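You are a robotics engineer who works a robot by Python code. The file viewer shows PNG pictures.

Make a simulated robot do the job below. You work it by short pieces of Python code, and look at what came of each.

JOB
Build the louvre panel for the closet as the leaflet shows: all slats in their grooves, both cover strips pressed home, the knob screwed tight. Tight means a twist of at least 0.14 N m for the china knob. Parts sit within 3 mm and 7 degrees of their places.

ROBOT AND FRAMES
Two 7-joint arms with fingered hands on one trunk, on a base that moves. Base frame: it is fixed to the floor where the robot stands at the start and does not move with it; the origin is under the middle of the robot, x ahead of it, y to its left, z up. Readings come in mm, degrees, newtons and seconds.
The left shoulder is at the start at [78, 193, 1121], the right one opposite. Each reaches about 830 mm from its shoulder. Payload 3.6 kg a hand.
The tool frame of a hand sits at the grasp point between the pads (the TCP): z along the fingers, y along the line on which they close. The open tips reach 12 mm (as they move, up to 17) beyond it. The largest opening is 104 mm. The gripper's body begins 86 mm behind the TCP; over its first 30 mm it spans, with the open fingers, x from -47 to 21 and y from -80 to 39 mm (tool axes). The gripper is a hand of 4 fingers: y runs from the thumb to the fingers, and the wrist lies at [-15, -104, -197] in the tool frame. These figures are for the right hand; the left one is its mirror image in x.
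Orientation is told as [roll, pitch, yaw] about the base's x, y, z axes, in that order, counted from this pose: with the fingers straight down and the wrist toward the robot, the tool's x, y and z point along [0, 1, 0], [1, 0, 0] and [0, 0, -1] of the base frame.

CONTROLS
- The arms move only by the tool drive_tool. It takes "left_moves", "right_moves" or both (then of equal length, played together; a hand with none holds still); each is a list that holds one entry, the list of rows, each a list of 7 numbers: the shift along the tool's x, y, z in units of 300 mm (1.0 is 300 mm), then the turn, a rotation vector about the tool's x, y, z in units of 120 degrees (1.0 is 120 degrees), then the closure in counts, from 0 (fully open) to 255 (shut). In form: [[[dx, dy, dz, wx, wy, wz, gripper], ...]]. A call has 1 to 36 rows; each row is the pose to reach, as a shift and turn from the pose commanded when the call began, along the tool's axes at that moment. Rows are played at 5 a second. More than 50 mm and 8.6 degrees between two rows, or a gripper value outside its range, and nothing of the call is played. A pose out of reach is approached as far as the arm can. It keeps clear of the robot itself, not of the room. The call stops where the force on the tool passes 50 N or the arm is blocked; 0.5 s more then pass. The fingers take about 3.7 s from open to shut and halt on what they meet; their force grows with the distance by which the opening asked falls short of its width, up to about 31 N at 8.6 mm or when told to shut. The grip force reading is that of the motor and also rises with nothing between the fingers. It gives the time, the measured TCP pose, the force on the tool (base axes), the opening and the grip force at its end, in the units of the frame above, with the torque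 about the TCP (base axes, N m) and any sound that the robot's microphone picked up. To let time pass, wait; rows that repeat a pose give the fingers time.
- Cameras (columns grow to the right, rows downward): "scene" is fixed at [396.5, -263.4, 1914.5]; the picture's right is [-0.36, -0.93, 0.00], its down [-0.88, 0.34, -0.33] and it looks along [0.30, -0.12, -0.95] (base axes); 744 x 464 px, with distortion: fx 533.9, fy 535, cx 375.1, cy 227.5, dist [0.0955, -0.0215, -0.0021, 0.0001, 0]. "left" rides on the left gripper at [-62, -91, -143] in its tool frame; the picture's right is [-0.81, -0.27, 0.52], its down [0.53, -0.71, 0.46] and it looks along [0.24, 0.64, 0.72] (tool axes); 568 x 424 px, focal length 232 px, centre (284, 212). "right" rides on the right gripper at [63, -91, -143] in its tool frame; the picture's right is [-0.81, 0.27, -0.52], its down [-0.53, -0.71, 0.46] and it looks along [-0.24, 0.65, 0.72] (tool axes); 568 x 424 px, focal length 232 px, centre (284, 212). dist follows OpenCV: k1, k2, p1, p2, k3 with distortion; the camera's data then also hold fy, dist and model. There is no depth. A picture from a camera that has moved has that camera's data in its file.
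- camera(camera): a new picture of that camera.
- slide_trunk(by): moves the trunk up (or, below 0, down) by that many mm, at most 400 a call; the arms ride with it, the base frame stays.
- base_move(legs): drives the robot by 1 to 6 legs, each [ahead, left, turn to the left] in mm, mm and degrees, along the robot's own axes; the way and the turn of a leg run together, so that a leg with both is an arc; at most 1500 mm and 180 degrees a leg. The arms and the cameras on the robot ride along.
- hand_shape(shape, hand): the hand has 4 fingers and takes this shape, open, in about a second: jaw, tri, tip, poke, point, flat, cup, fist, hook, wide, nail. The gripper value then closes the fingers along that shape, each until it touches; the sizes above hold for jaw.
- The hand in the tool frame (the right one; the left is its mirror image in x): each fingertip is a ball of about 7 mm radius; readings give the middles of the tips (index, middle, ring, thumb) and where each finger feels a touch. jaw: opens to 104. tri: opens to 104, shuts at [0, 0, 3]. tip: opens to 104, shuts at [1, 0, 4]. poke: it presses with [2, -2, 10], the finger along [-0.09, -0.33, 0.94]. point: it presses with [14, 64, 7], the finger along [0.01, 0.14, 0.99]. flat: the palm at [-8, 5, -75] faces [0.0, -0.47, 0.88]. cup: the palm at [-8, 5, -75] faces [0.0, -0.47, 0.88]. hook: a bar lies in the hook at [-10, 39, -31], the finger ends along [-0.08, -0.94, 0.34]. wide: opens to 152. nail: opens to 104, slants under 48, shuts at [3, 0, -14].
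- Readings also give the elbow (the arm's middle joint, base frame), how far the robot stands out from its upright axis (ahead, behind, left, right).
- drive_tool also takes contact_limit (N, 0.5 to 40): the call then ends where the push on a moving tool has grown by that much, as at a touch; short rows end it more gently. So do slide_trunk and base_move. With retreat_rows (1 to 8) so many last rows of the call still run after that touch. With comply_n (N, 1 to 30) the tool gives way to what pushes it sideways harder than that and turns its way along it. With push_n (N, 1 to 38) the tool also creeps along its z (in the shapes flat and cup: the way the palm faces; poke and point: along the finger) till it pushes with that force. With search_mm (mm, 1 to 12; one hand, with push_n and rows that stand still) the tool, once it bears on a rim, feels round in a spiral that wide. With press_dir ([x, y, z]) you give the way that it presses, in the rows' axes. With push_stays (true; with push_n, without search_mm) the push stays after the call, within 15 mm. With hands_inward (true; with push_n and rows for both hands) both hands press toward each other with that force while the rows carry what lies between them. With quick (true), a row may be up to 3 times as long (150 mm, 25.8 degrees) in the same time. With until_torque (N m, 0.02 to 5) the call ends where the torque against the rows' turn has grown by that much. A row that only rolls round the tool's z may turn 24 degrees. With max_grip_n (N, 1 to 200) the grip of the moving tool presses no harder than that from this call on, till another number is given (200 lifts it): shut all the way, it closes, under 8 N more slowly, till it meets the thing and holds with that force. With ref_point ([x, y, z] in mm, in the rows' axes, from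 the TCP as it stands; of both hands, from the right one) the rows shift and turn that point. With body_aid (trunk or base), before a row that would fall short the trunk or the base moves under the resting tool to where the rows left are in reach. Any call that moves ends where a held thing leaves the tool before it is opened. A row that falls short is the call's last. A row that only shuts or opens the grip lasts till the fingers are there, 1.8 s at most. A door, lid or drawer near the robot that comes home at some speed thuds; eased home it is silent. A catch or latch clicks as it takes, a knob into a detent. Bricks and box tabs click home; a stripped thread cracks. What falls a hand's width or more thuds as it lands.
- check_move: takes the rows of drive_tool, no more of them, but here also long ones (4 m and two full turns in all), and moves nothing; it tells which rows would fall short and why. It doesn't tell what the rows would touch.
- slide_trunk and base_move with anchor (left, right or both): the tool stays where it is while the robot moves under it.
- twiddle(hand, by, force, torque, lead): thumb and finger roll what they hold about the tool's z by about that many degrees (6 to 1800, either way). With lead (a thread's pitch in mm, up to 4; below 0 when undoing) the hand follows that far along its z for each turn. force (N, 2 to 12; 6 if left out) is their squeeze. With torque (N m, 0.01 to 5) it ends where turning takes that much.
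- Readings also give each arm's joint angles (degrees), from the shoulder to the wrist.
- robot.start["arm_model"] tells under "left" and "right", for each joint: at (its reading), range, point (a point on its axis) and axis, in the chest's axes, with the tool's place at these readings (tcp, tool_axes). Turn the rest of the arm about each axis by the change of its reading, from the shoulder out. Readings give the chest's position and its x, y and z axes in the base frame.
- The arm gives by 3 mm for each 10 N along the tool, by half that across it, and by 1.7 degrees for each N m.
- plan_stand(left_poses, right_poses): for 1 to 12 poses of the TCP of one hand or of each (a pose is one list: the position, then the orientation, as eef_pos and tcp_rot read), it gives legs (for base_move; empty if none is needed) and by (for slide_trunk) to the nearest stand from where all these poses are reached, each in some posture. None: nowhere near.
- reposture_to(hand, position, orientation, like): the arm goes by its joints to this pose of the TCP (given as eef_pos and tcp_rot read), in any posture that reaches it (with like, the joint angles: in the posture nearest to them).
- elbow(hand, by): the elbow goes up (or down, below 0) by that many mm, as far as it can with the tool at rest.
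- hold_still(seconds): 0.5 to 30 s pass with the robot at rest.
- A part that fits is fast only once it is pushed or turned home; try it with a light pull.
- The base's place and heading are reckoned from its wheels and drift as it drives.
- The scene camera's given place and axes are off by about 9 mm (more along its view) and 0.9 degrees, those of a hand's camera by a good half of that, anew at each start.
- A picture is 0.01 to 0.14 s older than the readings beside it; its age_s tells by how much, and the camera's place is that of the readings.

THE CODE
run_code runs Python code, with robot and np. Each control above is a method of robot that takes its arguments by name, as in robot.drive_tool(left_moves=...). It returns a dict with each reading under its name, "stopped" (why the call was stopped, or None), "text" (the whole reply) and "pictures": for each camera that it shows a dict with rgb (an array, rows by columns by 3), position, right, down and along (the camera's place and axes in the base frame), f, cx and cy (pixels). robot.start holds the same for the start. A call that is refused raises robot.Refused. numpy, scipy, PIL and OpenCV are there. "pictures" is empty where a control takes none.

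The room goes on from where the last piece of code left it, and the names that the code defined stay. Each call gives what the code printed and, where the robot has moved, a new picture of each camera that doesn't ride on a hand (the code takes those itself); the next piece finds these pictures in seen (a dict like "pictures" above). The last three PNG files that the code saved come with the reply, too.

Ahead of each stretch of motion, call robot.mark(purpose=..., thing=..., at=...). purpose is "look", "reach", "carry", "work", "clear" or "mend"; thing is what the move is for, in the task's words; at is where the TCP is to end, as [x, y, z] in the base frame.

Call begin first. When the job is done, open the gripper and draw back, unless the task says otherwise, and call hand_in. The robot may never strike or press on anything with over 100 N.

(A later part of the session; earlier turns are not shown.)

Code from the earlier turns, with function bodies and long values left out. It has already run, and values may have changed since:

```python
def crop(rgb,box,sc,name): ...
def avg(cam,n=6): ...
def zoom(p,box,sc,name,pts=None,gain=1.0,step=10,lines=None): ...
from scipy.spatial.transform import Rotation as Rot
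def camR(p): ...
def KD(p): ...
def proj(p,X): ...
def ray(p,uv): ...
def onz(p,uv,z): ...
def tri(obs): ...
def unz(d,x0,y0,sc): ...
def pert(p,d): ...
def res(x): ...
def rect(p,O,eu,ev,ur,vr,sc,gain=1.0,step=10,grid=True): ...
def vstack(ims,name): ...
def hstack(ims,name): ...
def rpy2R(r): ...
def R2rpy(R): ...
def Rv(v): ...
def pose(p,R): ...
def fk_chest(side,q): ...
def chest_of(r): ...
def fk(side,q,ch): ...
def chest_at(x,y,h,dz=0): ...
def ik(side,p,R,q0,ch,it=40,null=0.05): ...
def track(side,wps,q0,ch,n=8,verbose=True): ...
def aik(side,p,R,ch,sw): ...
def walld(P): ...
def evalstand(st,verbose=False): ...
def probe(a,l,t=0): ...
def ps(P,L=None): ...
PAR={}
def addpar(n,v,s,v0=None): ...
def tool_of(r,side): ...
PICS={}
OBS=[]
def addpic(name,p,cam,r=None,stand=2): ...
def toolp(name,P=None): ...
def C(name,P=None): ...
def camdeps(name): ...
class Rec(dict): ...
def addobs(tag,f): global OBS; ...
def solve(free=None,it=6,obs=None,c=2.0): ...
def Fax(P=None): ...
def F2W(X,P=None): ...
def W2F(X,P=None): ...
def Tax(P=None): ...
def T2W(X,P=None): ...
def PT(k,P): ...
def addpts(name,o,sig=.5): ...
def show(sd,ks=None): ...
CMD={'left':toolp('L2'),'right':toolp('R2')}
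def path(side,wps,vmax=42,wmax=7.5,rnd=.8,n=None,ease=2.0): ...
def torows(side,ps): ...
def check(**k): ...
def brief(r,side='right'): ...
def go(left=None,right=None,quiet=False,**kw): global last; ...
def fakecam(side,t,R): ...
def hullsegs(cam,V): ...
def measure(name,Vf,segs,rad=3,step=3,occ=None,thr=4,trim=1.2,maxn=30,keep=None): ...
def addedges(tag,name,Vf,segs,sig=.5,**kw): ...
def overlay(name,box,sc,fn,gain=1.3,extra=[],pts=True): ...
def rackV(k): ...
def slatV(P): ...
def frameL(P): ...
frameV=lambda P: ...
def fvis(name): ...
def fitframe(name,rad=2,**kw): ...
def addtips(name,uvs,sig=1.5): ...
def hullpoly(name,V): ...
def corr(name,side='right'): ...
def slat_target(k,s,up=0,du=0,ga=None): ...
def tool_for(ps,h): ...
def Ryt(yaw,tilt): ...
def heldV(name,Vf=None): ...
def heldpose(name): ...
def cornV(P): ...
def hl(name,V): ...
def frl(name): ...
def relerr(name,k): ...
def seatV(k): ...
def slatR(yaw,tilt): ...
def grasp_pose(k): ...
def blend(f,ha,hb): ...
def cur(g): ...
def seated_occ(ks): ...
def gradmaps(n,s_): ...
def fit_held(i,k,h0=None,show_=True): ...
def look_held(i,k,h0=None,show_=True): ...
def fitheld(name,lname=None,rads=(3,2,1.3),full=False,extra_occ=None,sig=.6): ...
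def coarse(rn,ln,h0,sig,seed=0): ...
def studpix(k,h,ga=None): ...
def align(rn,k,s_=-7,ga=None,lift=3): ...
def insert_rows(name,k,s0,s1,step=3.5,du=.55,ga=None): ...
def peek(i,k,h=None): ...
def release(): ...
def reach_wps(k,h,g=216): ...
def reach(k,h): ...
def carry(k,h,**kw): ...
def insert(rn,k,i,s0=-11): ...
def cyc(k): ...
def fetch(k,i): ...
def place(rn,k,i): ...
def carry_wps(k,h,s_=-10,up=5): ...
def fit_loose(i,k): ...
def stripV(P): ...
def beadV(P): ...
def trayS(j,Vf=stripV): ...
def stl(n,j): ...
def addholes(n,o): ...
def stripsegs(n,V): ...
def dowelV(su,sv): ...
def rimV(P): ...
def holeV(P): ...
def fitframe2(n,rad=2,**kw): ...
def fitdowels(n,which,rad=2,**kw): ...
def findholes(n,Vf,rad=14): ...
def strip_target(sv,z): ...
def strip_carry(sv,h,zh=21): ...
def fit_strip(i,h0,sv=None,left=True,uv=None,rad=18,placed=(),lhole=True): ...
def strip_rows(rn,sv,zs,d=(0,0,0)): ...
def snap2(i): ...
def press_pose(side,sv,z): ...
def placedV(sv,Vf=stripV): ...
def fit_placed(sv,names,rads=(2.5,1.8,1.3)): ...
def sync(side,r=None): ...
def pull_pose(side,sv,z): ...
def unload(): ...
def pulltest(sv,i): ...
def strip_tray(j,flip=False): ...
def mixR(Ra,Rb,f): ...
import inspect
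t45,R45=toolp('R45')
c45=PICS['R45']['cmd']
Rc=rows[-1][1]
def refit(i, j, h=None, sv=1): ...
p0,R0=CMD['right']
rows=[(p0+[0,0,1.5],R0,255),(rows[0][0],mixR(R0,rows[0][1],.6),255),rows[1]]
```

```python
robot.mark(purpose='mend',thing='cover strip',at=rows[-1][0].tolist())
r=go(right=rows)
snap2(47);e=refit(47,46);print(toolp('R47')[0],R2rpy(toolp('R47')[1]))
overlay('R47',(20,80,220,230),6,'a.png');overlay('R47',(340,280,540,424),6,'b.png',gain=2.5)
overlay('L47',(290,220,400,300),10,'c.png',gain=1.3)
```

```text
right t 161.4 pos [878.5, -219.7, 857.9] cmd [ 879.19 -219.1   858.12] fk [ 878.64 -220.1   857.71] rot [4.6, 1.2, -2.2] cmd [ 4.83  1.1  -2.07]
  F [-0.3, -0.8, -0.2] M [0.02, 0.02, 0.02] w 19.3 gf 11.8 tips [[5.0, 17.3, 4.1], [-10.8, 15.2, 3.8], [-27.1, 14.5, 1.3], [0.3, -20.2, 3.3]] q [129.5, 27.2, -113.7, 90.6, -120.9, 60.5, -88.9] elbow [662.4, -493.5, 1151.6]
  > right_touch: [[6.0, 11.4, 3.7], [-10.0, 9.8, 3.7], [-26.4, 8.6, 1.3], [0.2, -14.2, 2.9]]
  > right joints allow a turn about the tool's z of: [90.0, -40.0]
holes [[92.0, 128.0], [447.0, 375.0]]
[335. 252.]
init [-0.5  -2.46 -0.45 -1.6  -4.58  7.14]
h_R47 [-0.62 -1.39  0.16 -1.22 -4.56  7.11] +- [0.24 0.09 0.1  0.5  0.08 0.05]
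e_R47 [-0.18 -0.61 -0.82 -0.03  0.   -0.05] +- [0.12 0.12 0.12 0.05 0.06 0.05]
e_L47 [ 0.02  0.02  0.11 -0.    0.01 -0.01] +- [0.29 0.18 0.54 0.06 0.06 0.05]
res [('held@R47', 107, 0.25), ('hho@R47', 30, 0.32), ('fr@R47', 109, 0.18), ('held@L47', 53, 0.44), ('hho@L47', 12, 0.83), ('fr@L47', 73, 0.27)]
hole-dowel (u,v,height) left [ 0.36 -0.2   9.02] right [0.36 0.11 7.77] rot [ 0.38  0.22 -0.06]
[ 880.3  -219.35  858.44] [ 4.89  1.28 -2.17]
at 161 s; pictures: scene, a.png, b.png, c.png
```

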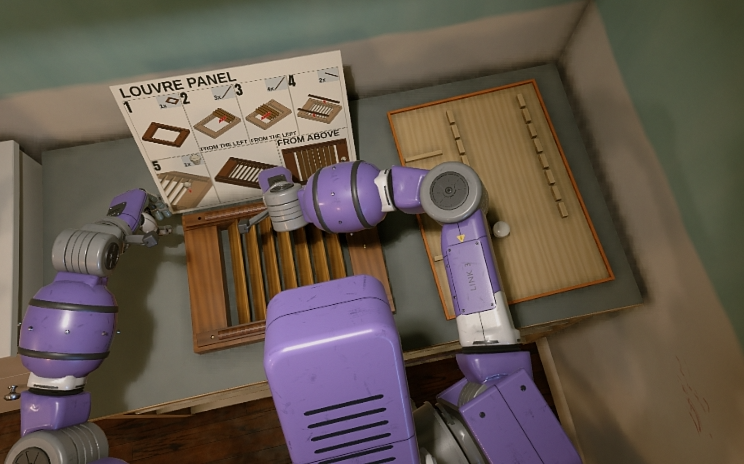

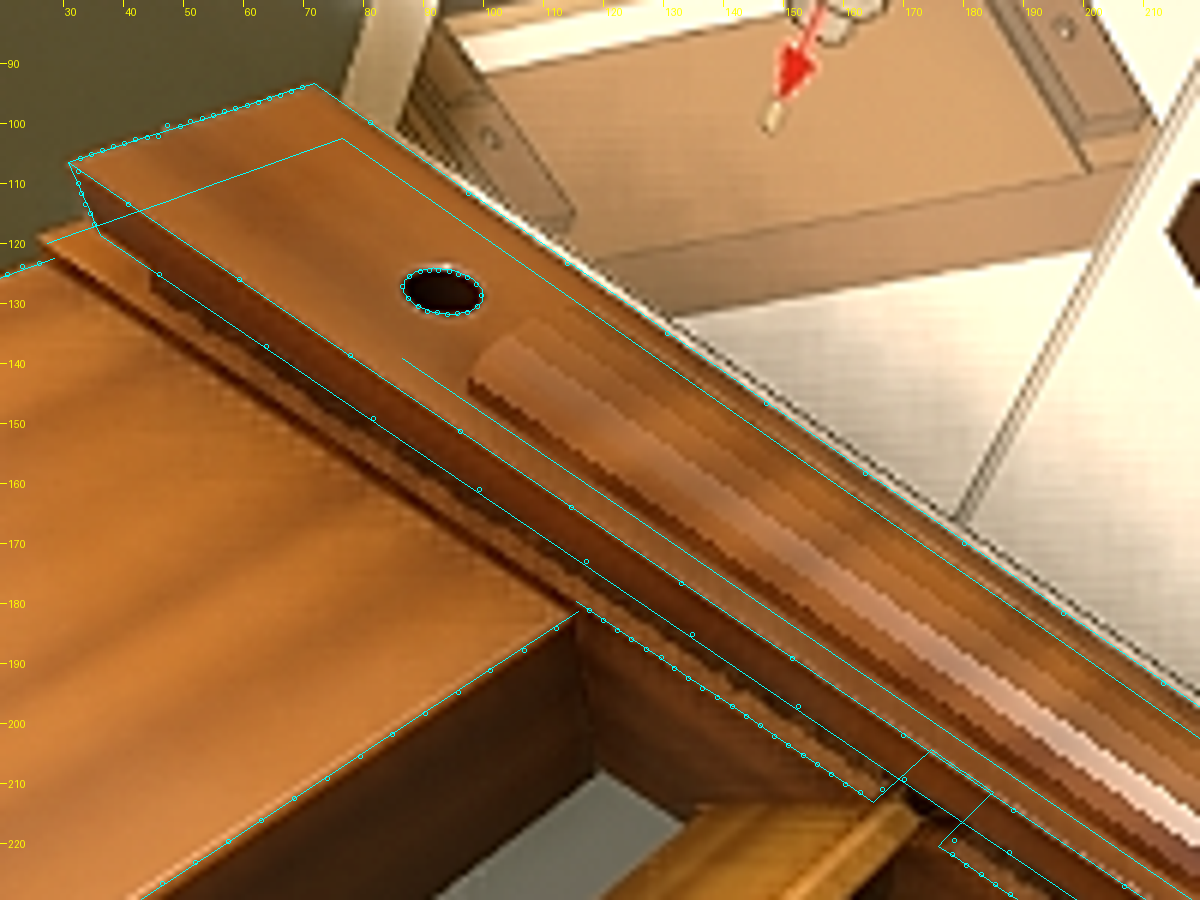

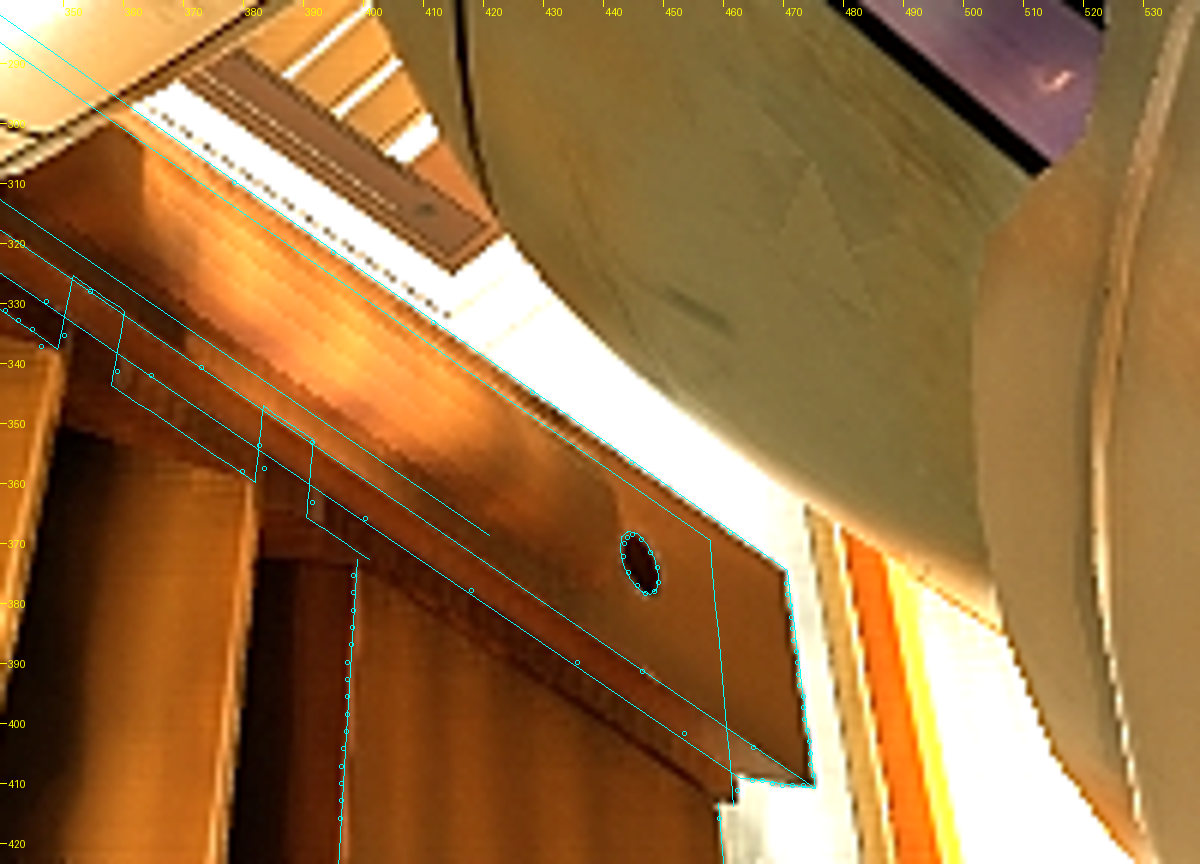

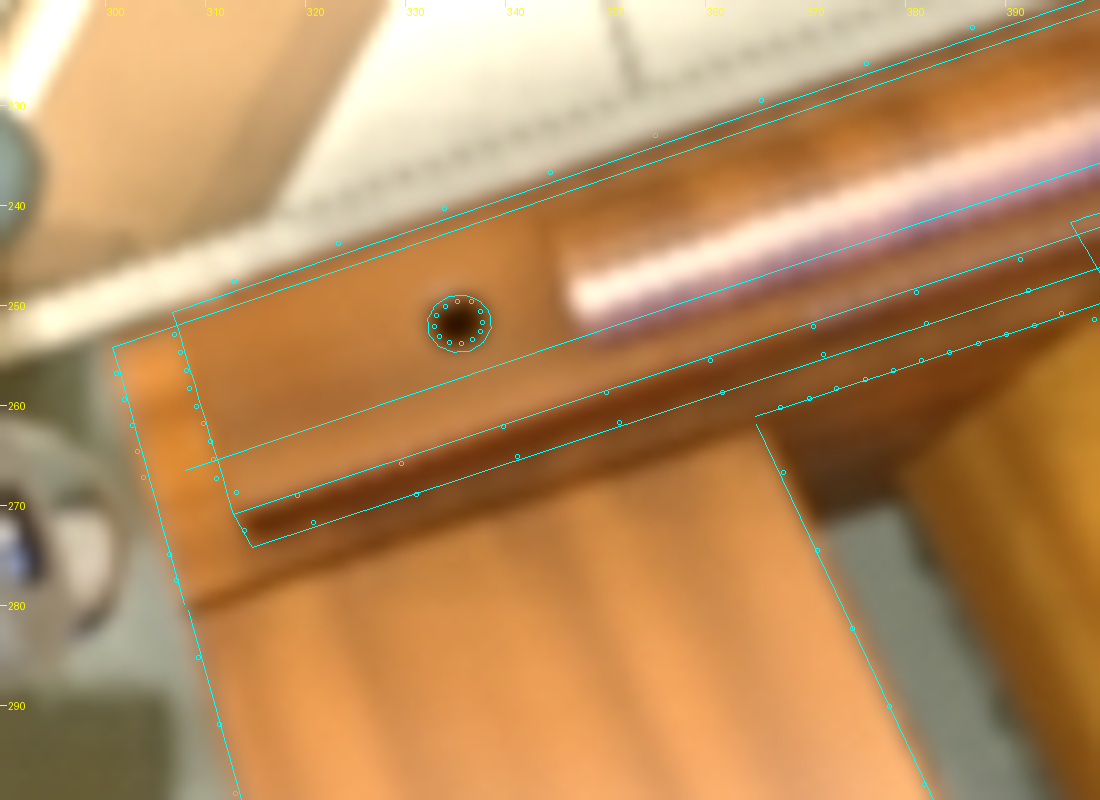

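```python
p0,R0=CMD['right'];du=Fax()[1]@np.array([-.3,0,0])
rows=[(p0+du+[0,0,-z],R0,255) for z in (1,2.4,3.8,5.1)]
robot.mark(purpose='carry',thing='cover strip',at=rows[-1][0].tolist())
r=go(right=rows,contact_limit=5)
if r['stopped']: CMD['right']=(np.r_[rows[-1][0][:2],r['right_eef_pos'][2]],R0)
snap2(48);e=refit(48,47);print(toolp('R48')[0],R2rpy(toolp('R48')[1]))
overlay('R48',(20,80,220,230),6,'a.png');overlay('R48',(340,280,540,424),6,'b.png',gain=2.5)
zoom(PICS['L48']['p'],(290,220,380,290),12,'c.png',gain=1.5)
```

```text
right t 162.6 pos [879.1, -217.8, 853.3] cmd [ 879.23 -218.8   853.02] fk [ 879.13 -219.38  852.8 ] rot [4.6, 1.2, -2.2] cmd [ 4.83  1.1  -2.07]
  F [-0.1, 0.2, 0.3] M [0.02, -0.02, 0.0] w 19.3 gf 11.8 tips [[5.0, 17.3, 4.1], [-10.8, 15.2, 3.8], [-27.1, 14.5, 1.3], [0.3, -20.2, 3.3]] q [128.9, 27.0, -113.8, 90.2, -121.4, 60.1, -88.6] elbow [661.6, -489.9, 1144.6]
  > right_touch: [[6.0, 12.3, 4.0], [-11.6, 10.5, 5.0], [-26.8, 7.5, 1.2], [0.1, -14.8, 3.3]]
  > right joints allow a turn about the tool's z of: [90.0, -40.0]
holes [[93.0, 128.0], [447.0, 376.0]]
[335. 253.]
init [ 0.08 -2.2  -0.13 -1.22 -4.8   7.58]
h_R48 [-0.73 -1.42  0.14 -1.31 -4.56  7.19] +- [0.25 0.09 0.1  0.5  0.08 0.05]
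e_R48 [ 0.15  0.34  0.56 -0.02  0.    0.01] +- [0.11 0.13 0.12 0.05 0.06 0.04]
e_L48 [ 0.13  0.02  0.46  0.    0.01 -0.03] +- [0.3  0.18 0.55 0.06 0.06 0.05]
res [('held@R48', 108, 0.19), ('hho@R48', 30, 0.28), ('fr@R48', 104, 0.14), ('held@L48', 49, 0.46), ('hho@L48', 10, 0.17), ('fr@L48', 70, 0.32)]
hole-dowel (u,v,height) left [-0.19  0.11  4.44] right [-0.19 -0.02  3.31] rot [0.29 0.2  0.02]
[ 880.51 -218.72  853.91] [ 4.87  1.28 -2.17]
at 163 s; pictures: scene, a.png, b.png, c.png
```

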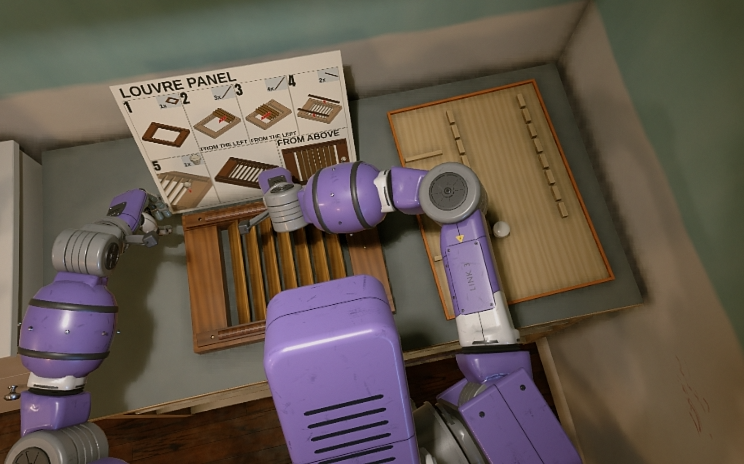

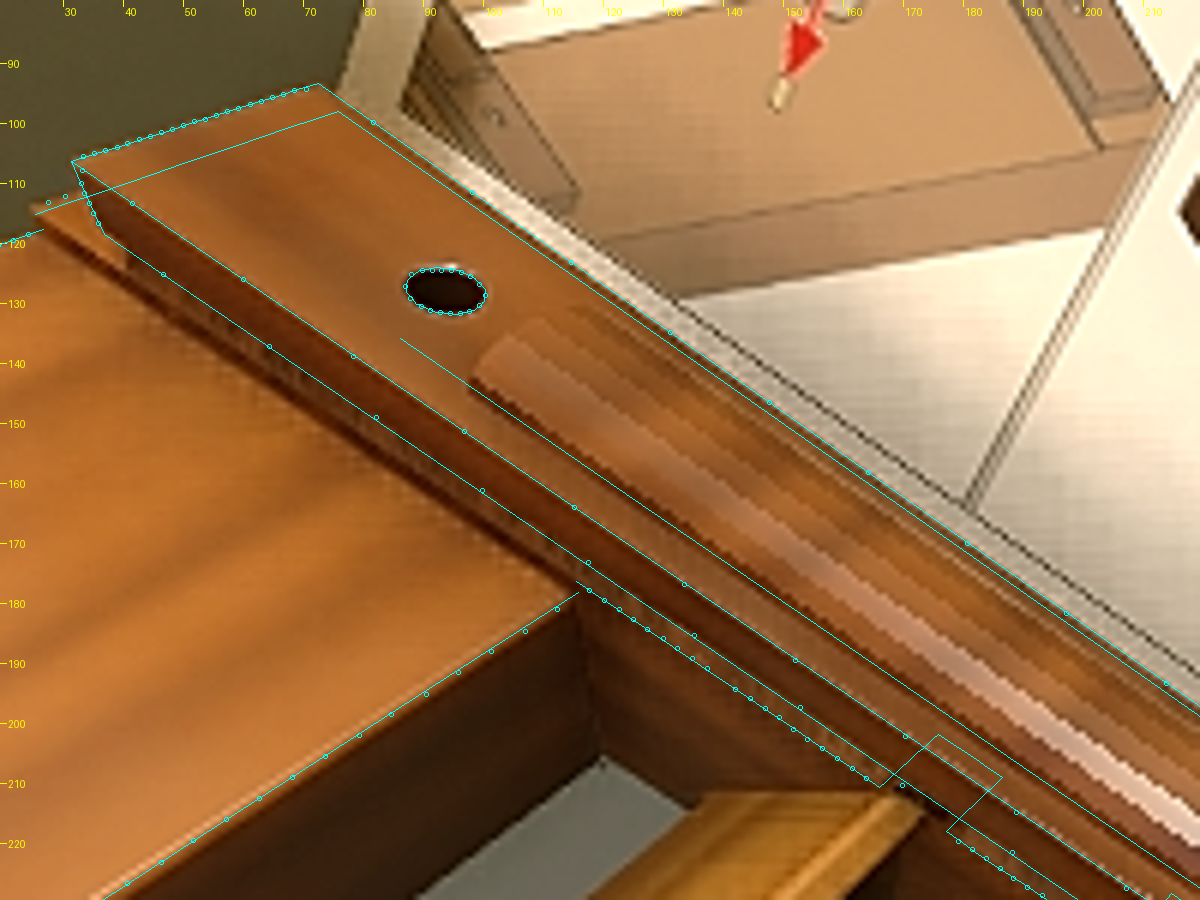

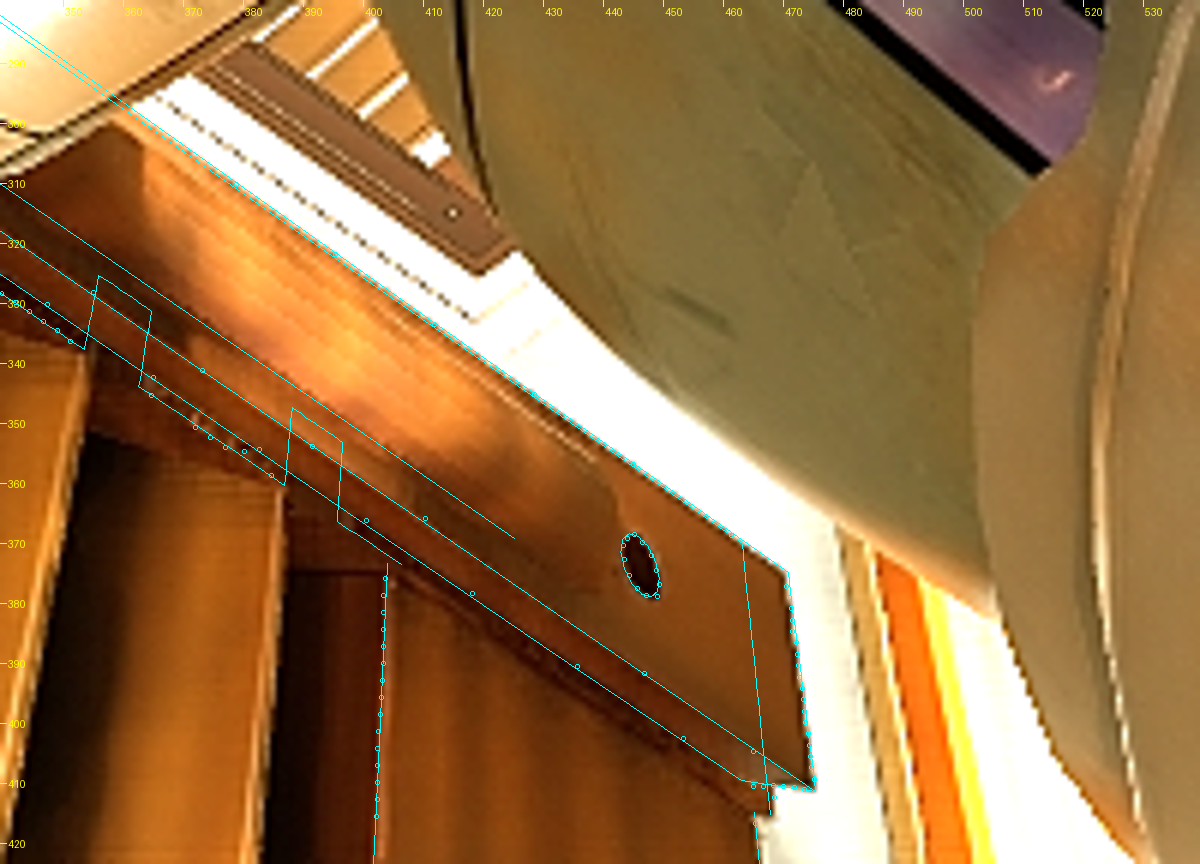

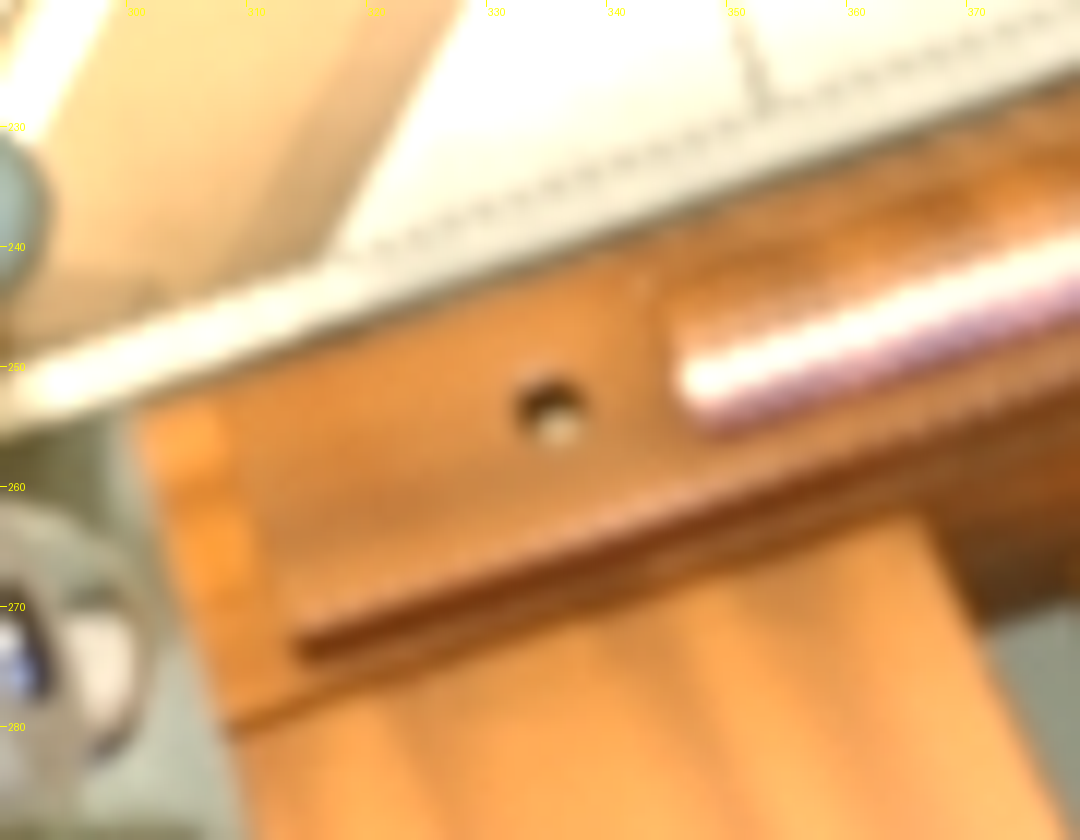

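```python
p0,R=CMD['right']
robot.mark(purpose='clear',thing='cover strip',at=(p0+[0,0,2.5]).tolist())
r=go(right=[(p0,R,195),(p0+[0,0,1],R,180),(p0+[0,0,2.5],R,170)])
pL,RL=press_pose('left',1,28);pR,RR=press_pose('right',1,28)
p1=CMD['right'][0]
rr=path('right',[(p1+[0,0,32],R,170,.45),(pR+[0,0,25],RR,255),(pR,RR,255,.4)],n=12)
ll=path('left',[(pL+[0,0,25],RL,255),(pL,RL,255,.6)],n=12)
for a,b in zip(ll,rr): print(W2F(a[0]),round(a[2]),W2F(b[0]),R2rpy(b[1]),round(b[2]))
print(check(left=ll,right=rr))
```

```text
right t 163.9 pos [879.5, -216.3, 855.5] cmd [ 879.23 -218.8   855.52] fk [ 878.44 -218.63  855.46] rot [4.6, 1.2, -2.2] cmd [ 4.83  1.1  -2.07]
  F [-0.7, 0.0, -0.7] M [0.01, 0.01, -0.01] w 34.2 gf 0.2 tips [[5.0, 25.4, 4.4], [-11.0, 25.0, 4.1], [-26.2, 24.6, -0.5], [0.2, -26.4, 3.6]] q [129.2, 27.0, -113.7, 90.4, -121.1, 60.3, -88.8] elbow [661.3, -492.1, 1147.5]
  > right joints allow a turn about the tool's z of: [90.0, -40.0]
[-199.21   95.63   98.96] 216 [ -0.54 124.09  17.85] [ 4.82  1.1  -2.08] 170
[-196.87   97.49   95.86] 218 [  0.49 124.09  25.63] [ 4.79  1.1  -2.13] 171
[-192.98  100.58   90.71] 223 [  5.76 124.06  36.71] [ 4.64  1.07 -2.36] 173
[-187.6   104.85   83.5 ] 229 [ 21.21 123.98  44.65] [ 4.18  0.99 -3.05] 181
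[-180.98  110.1    74.24] 236 [ 46.99 123.84  48.29] [ 3.42  0.85 -4.2 ] 195
[-174.66  115.12   64.27] 243 [ 77.64 123.68  49.88] [ 2.52  0.66 -5.56] 210
[-169.68  119.07   54.18] 249 [108.71 123.51  50.75] [ 1.61  0.44 -6.93] 226
[-166.58  121.54   44.67] 252 [136.32 123.36  50.03] [ 0.8   0.23 -8.15] 241
[-165.08  122.73   37.17] 254 [154.75 123.26  45.3 ] [ 0.27  0.08 -8.97] 250
[-164.33  123.32   31.79] 254 [162.06 123.22  36.72] [ 0.06  0.02 -9.29] 254
[-163.96  123.62   28.57] 255 [163.74 123.21  30.22] [ 0.01  0.   -9.36] 255
[-163.84  123.71   27.5 ] 255 [164.13 123.21  28.  ] [ 0.    0.   -9.38] 255
every row is in reach
left fingertips at the last pose, as now bent (base frame): [[918.0, -65.0, 864.0], [921.0, -48.0, 864.0], [924.0, -33.0, 868.0], [888.0, -54.0, 865.0]]
right fingertips at the last pose, as now bent (base frame): [[878.0, -380.0, 865.0], [875.0, -395.0, 865.0], [872.0, -411.0, 869.0], [827.0, -376.0, 866.0]]
at 164 s; pictures: scene
```

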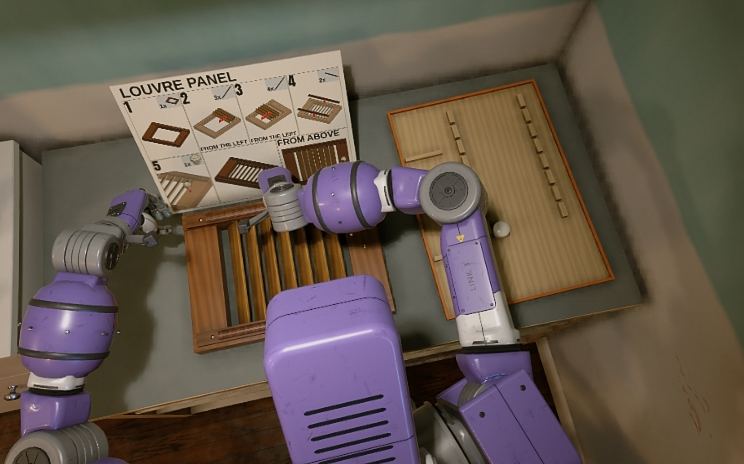

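```python
robot.mark(purpose='reach',thing='cover strip',at=pR.tolist())
r=go(left=ll,right=rr,max_grip_n=12)
snap2(49)
PLACED=[1]
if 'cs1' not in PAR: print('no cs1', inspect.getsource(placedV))
fit_placed(1,['R49','L49'])
print(W2F(toolp('R49')[0]),W2F(toolp('L49')[0]))
overlay('R49',(100,130,400,350),4,'a.png',gain=1.6);overlay('L49',(200,150,480,350),4,'b.png')
```

```text
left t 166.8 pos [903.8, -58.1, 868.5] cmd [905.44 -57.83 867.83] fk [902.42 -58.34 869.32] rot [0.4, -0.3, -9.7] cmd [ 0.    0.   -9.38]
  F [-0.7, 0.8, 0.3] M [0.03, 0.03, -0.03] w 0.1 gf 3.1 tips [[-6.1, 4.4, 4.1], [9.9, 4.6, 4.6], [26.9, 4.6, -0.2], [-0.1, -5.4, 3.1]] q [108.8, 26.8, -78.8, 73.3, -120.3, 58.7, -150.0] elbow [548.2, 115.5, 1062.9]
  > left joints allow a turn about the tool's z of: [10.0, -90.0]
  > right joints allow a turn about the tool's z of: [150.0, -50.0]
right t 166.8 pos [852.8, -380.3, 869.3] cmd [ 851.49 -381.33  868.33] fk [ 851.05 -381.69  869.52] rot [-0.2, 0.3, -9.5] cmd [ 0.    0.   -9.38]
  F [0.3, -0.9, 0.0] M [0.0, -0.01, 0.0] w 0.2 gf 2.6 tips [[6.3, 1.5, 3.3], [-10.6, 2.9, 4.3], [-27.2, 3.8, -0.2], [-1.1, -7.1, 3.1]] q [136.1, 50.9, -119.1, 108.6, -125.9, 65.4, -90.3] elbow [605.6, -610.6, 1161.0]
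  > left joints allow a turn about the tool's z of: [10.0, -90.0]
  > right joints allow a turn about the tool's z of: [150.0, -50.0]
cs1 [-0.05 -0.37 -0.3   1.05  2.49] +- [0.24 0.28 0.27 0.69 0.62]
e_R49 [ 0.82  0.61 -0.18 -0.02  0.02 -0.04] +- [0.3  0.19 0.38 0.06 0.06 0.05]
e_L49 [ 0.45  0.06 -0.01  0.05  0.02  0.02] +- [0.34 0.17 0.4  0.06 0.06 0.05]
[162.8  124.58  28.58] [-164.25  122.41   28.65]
at 171 s; pictures: scene, a.png, b.png
```

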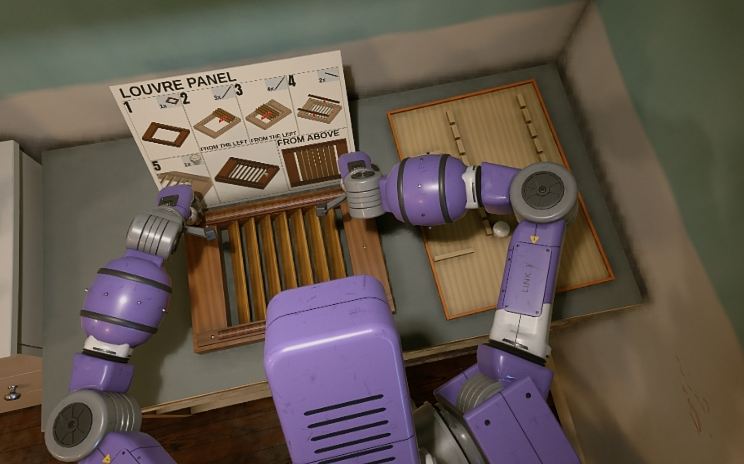

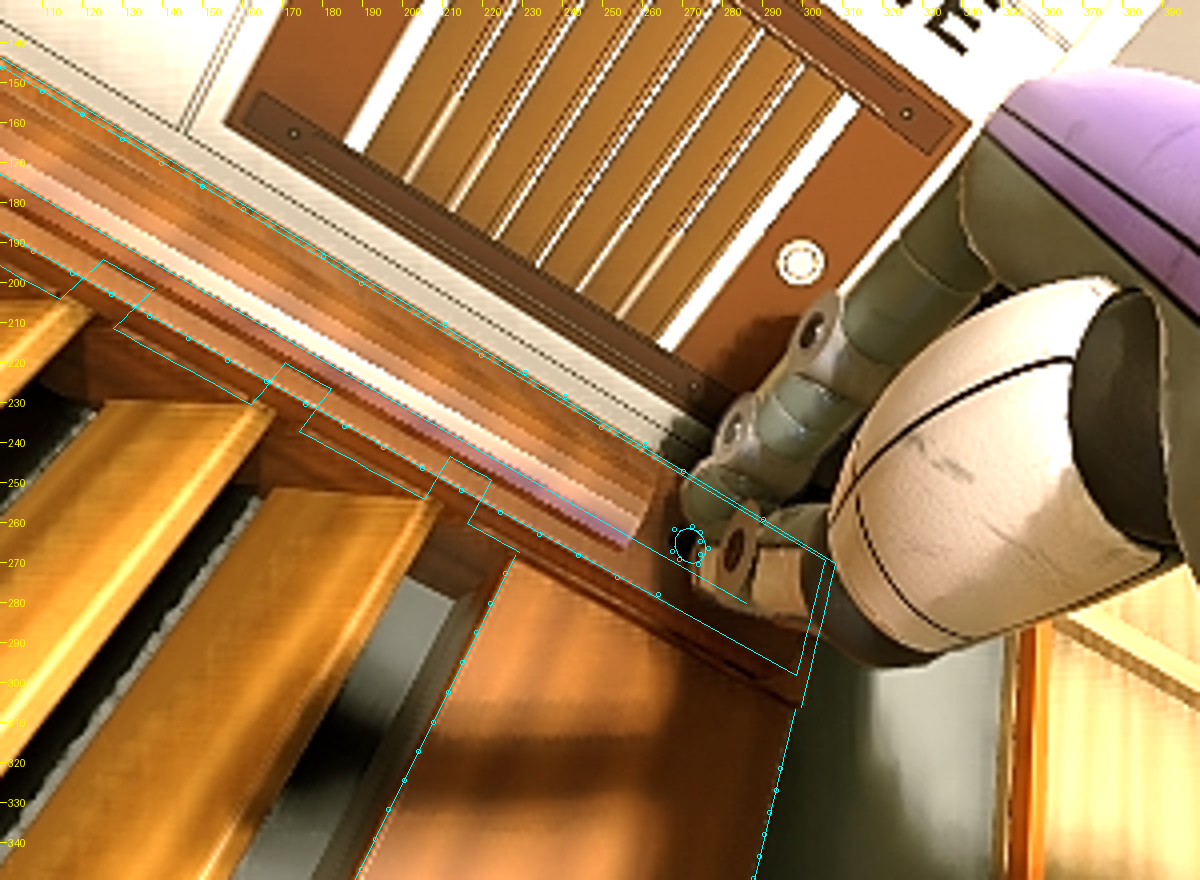

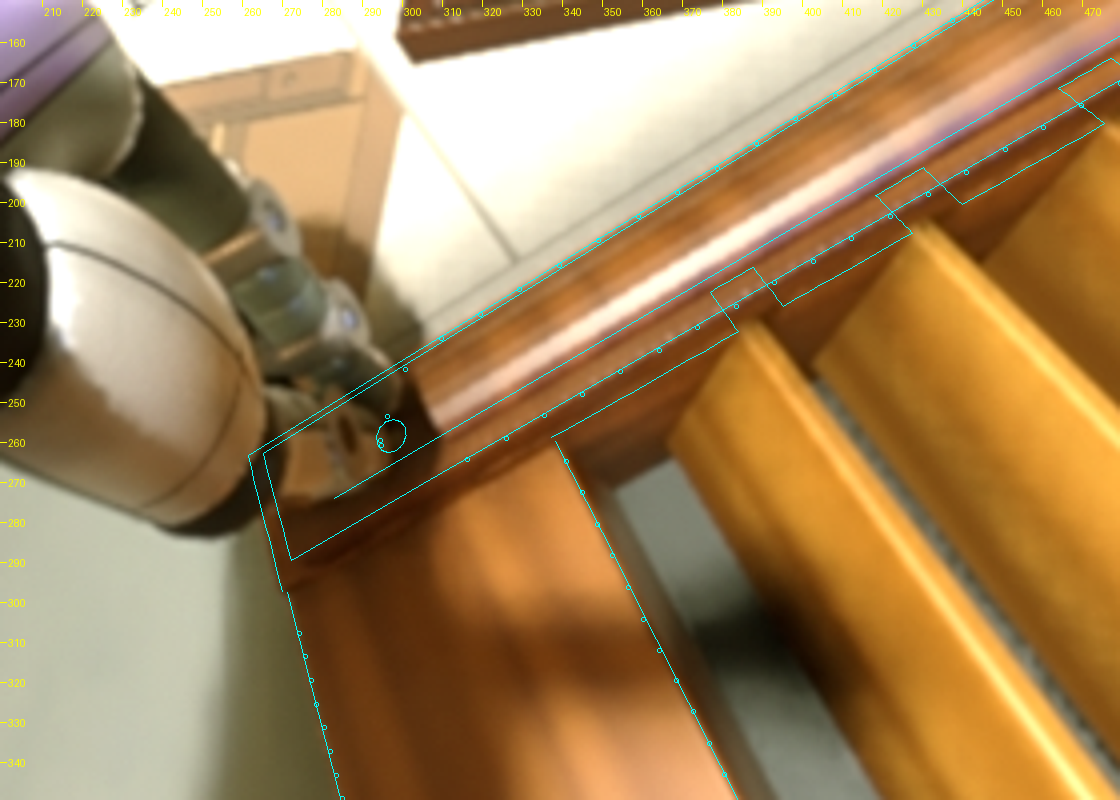

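```python
robot.mark(purpose='work',thing='cover strip',at=(pR-[0,0,7.5]).tolist())
dv=Fax()[1]@np.array([0,1.,0])
r=go(left=[(pL+dv-[0,0,2],RL,255)]*12,right=[(pR-[0,0,2],RR,255)]*12,push_n=30)
print(r['text'])
print(W2F(r['left_eef_pos']),W2F(r['right_eef_pos']))
r=unload()
snap2(50);fit_placed(1,['R50','L50'])
overlay('R50',(100,130,400,350),4,'a.png',gain=1.6);overlay('L50',(200,150,480,350),4,'b.png')
```

```text
left t 174.1 pos [906.2, -57.5, 861.0] cmd [906.2 -57.5 861. ] fk [908.69 -57.17 858.47] rot [-0.1, -1.9, -9.4] cmd [-0.1 -1.9 -9.4]
  F [2.2, 4.3, 30.4] M [-0.15, -0.02, 0.05] w 0.1 gf 12.5 tips [[-7.1, 3.3, 3.9], [10.7, 3.5, 2.9], [26.9, 4.6, -0.2], [0.2, -2.8, 1.9]] q [107.5, 26.5, -78.9, 72.0, -121.6, 56.0, -149.8] elbow [548.9, 114.3, 1056.3]
  > left_mean force: [2.29, 3.97, 24.09]
  > left_touch: [[-5.6, 4.6, 8.9], -, -, [-1.9, -3.1, 6.0]]
  > right_mean force: [-4.94, -1.83, 25.32]
  > right_touch: [-, -, -, [0.4, -6.3, 8.7]]
  > left joints allow a turn about the tool's z of: [10.0, -90.0]
  > right joints allow a turn about the tool's z of: [150.0, -40.0]
  > heard: snap
right t 174.1 pos [851.2, -380.1, 861.1] cmd [ 851.2 -380.1  861.1] fk [ 853.46 -379.53  858.22] rot [0.4, -0.5, -9.4] cmd [ 0.4 -0.5 -9.4]
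  F [-6.5, -2.5, 29.1] M [0.07, 0.23, -0.01] w 0.2 gf 12.2 tips [[6.3, 1.5, 3.3], [-11.4, 2.4, 2.5], [-27.2, 3.8, -0.2], [-1.8, -5.5, 1.8]] q [134.1, 50.7, -118.9, 108.1, -128.3, 64.2, -88.9] elbow [609.0, -611.0, 1155.3]
  > left_mean force: [2.29, 3.97, 24.09]
  > left_touch: [[-5.6, 4.6, 8.9], -, -, [-1.9, -3.1, 6.0]]
  > right_mean force: [-4.94, -1.83, 25.32]
  > right_touch: [-, -, -, [0.4, -6.3, 8.7]]
  > left joints allow a turn about the tool's z of: [10.0, -90.0]
  > right joints allow a turn about the tool's z of: [150.0, -40.0]
  > heard: snap
time: 174.1
left_eef_pos: [906.2, -57.5, 861.0]
left_tcp_rot: [-0.1, -1.9, -9.4]
left_contact_force: [2.2, 4.3, 30.4]
left_mean force: [2.29, 3.97, 24.09]
left_wrist_torque: [-0.15, -0.02, 0.05]
left_width: 0.1
left_finger_force: 12.5
left_shape: jaw
left_fingertips: [[-7.1, 3.3, 3.9], [10.7, 3.5, 2.9], [26.9, 4.6, -0.2], [0.2, -2.8, 1.9]]
left_touch: [[-5.6, 4.6, 8.9], -, -, [-1.9, -3.1, 6.0]]
left_joint angles: [107.5, 26.5, -78.9, 72.0, -121.6, 56.0, -149.8]
left_elbow: [548.9, 114.3, 1056.3]
right_eef_pos: [851.2, -380.1, 861.1]
right_tcp_rot: [0.4, -0.5, -9.4]
right_contact_force: [-6.5, -2.5, 29.1]
right_mean force: [-4.94, -1.83, 25.32]
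right_wrist_torque: [0.07, 0.23, -0.01]
right_width: 0.2
right_finger_force: 12.2
right_shape: jaw
right_fingertips: [[6.3, 1.5, 3.3], [-11.4, 2.4, 2.5], [-27.2, 3.8, -0.2], [-1.8, -5.5, 1.8]]
right_touch: [-, -, -, [0.4, -6.3, 8.7]]
right_joint angles: [134.1, 50.7, -118.9, 108.1, -128.3, 64.2, -88.9]
right_elbow: [609.0, -611.0, 1155.3]
left joints allow a turn about the tool's z of: [10.0, -90.0]
right joints allow a turn about the tool's z of: [150.0, -40.0]
trunk travel left (down, up): [-354.0, 183.0]
robot x, y, heading: [244.1, -246.6, 10.0]
stands out: [734.0, 275.0, 379.0, 493.0]
chest position: [302.0, -240.2, 1130.5]
chest axes: [[0.8421, 0.1497, -0.5181], [-0.1755, 0.9845, -0.0008], [0.5099, 0.0916, 0.8553]]
heard: snap
stops so far: 1
[-164.29  124.41   20.67] [162.96 122.73  20.77]
left t 175.3 pos [906.7, -58.7, 860.7] cmd [906.2 -57.5 879. ] fk [905.59 -59.47 861.82] rot [0.2, -0.4, -9.7] cmd [-0.1 -1.9 -9.4]
  F [2.5, -0.4, 4.7] M [0.01, 0.03, 0.01] w 15.8 gf 0.0 tips [[-6.9, 17.7, 4.3], [11.1, 15.4, 3.8], [27.5, 14.8, 0.3], [0.2, -11.8, 2.3]] q [108.2, 26.1, -79.0, 71.9, -120.5, 57.6, -150.3] elbow [550.9, 112.0, 1059.9]
  > left_touch: [-, -, -, [-3.1, -15.5, 11.3]]
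  > left joints allow a turn about the tool's z of: [10.0, -90.0]
  > right joints allow a turn about the tool's z of: [150.0, -50.0]
right t 175.3 pos [851.6, -380.8, 861.1] cmd [ 851.2 -380.1  879.1] fk [ 850.86 -381.64  862.42] rot [0.0, 0.1, -9.6] cmd [ 0.4 -0.5 -9.4]
  F [0.4, -0.6, 0.1] M [0.01, 0.01, -0.01] w 14.5 gf 0.1 tips [[5.5, 14.4, 3.9], [-11.1, 13.9, 4.3], [-27.7, 14.8, 0.4], [0.1, -15.4, 3.0]] q [134.7, 51.0, -118.7, 108.6, -127.4, 65.2, -89.6] elbow [607.5, -613.6, 1155.8]
  > left_touch: [-, -, -, [-3.1, -15.5, 11.3]]
  > left joints allow a turn about the tool's z of: [10.0, -90.0]
  > right joints allow a turn about the tool's z of: [150.0, -50.0]
cs1 [ 0.08 -0.49 -0.38  3.51  2.24] +- [0.25 0.28 0.27 0.59 0.58]
e_R50 [ 0.64  0.61  0.58  0.01  0.01 -0.05] +- [0.21 0.18 0.37 0.06 0.06 0.05]
e_L50 [ 2.09  0.39 -0.12  0.1   0.01 -0.03] +- [0.26 0.16 0.38 0.06 0.06 0.05]
at 175 s; pictures: scene, a.png, b.png
```

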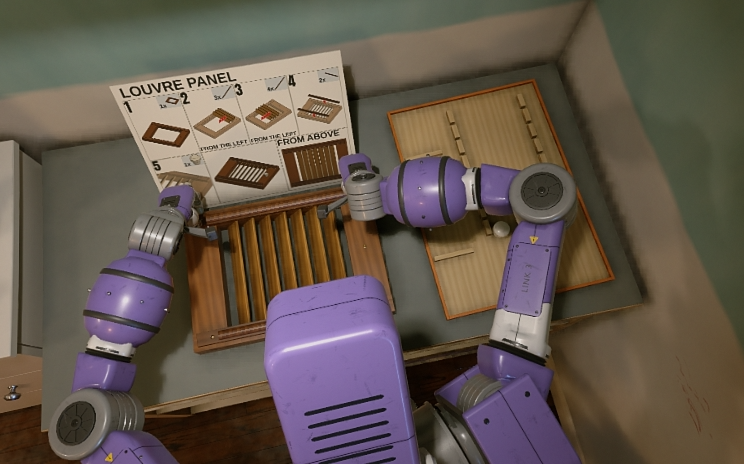

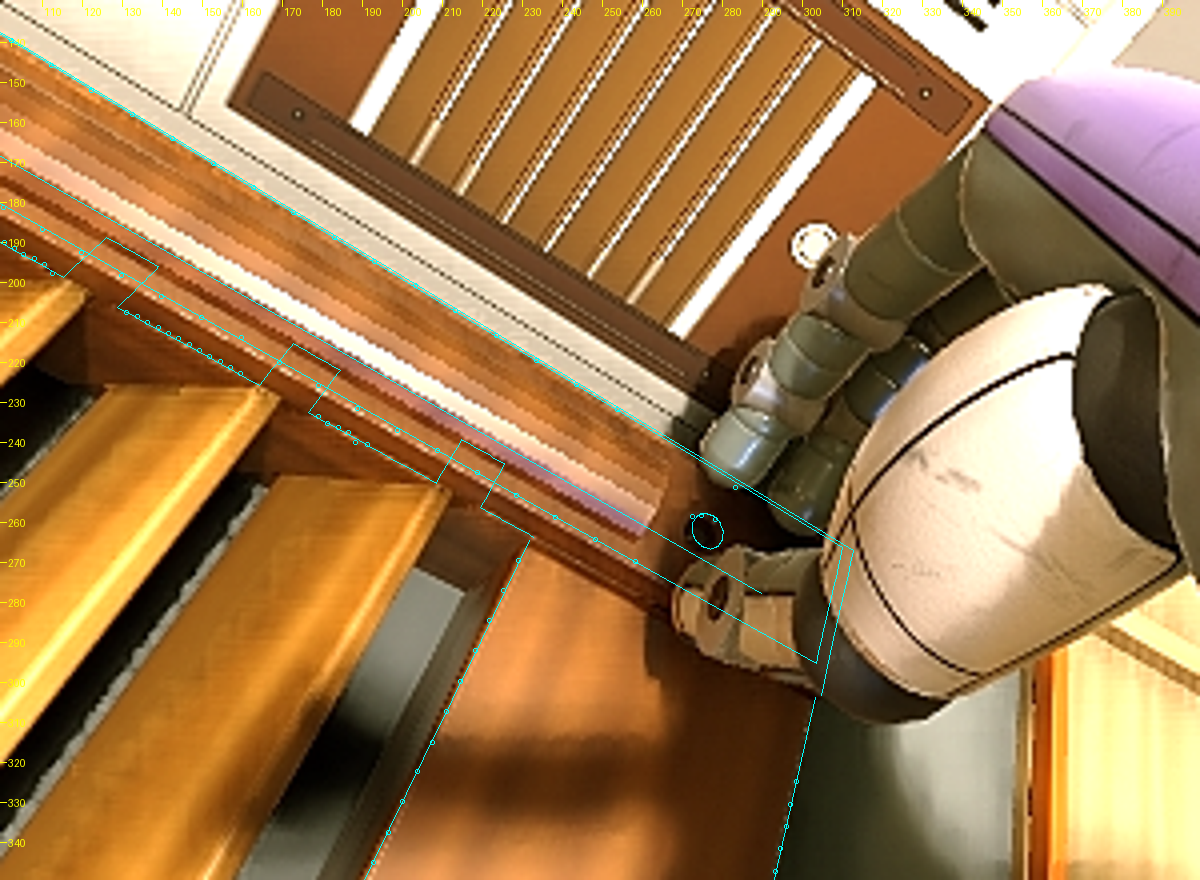

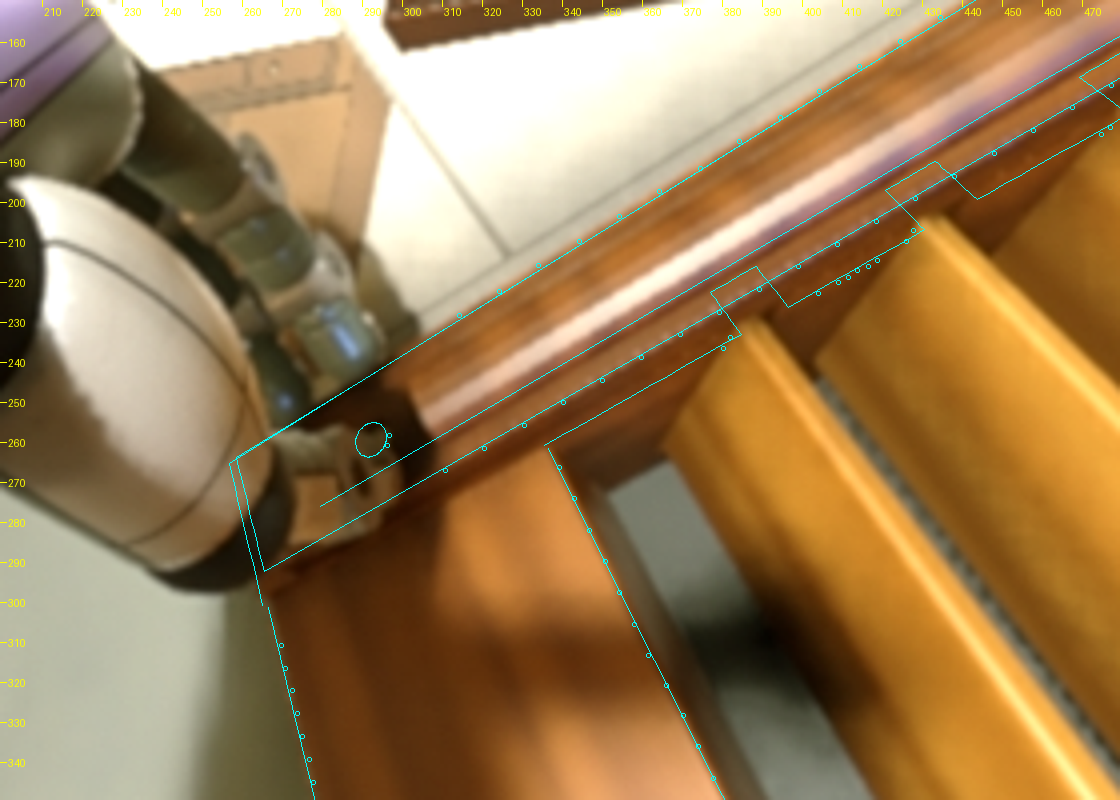

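```python
CMD['left']=(np.r_[(pL+dv)[:2],858.0],RL);CMD['right']=(np.r_[pR[:2],860.8],RR)
def pulltest(sv,i,z0=864):
    mv={}
    for s_ in ('left','right'):
        p,R=pull_pose(s_,sv,12.6);p0,R0_=CMD[s_];p0=np.r_[p0[:2],z0];w=Rot.from_matrix(R@R0_.T).as_rotvec()
        mv[s_]=[(np.r_[p0[:2]+(p-p0)[:2]*f,p0[2]+(p[2]-p0[2])*fz],Rot.from_rotvec(w*f).as_matrix()@R0_,g) for f,fz,g in ((0,0,205),(.1,0,185),(.4,0,168),(.8,.1,168),(1,.4,168),(1,.75,168),(1,1,168))]
    robot.mark(purpose='reach',thing='cover strip',at=p.tolist())
    r=go(**mv,contact_limit=8,quiet=True);print(r['stopped'],r['left_contact_force'],r['right_contact_force'],W2F(r['left_eef_pos']),W2F(r['right_eef_pos']))
    assert max(W2F(r[s_+'_eef_pos'])[2] for s_ in mv)<15.5
    robot.mark(purpose='work',thing='cover strip',at=(p+[0,0,2]).tolist())
    r=go(**{s_:[(*CMD[s_],255)]*2 for s_ in mv},max_grip_n=12)
    r=go(**{s_:[(CMD[s_][0]+[0,0,z],CMD[s_][1],255) for z in (.5,1,1.5,2,2.5,3)] for s_ in mv},contact_limit=2.5)
    snap2(i);fit_placed(sv,['R%d'%i,'L%d'%i]);return r
for s_ in ('left','right'):
    p,R=pull_pose(s_,1,12.6);print(s_,p,W2F(p),R2rpy(R))
print(W2F(toolp('L49')[0])-W2F(pL),W2F(toolp('R49')[0])-W2F(pR))
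print(W2F(toolp('L50')[0])-W2F(CMD['left'][0]),W2F(toolp('R50')[0])-W2F(CMD['right'][0]))
```

```text
left [904.28 -69.64 852.93] [-152.   124.5   12.6] [ -4.    -0.14 -13.38]
right [ 854.74 -369.58  852.93] [152.  124.5  12.6] [ 4.   -0.14 -5.38]
[-0.41 -1.3   1.15] [-1.33  1.37  0.58]
[-0.08  2.29  2.59] [-1.03  0.12  1.53]
at 175 s; pictures: none, as the robot has not moved
```

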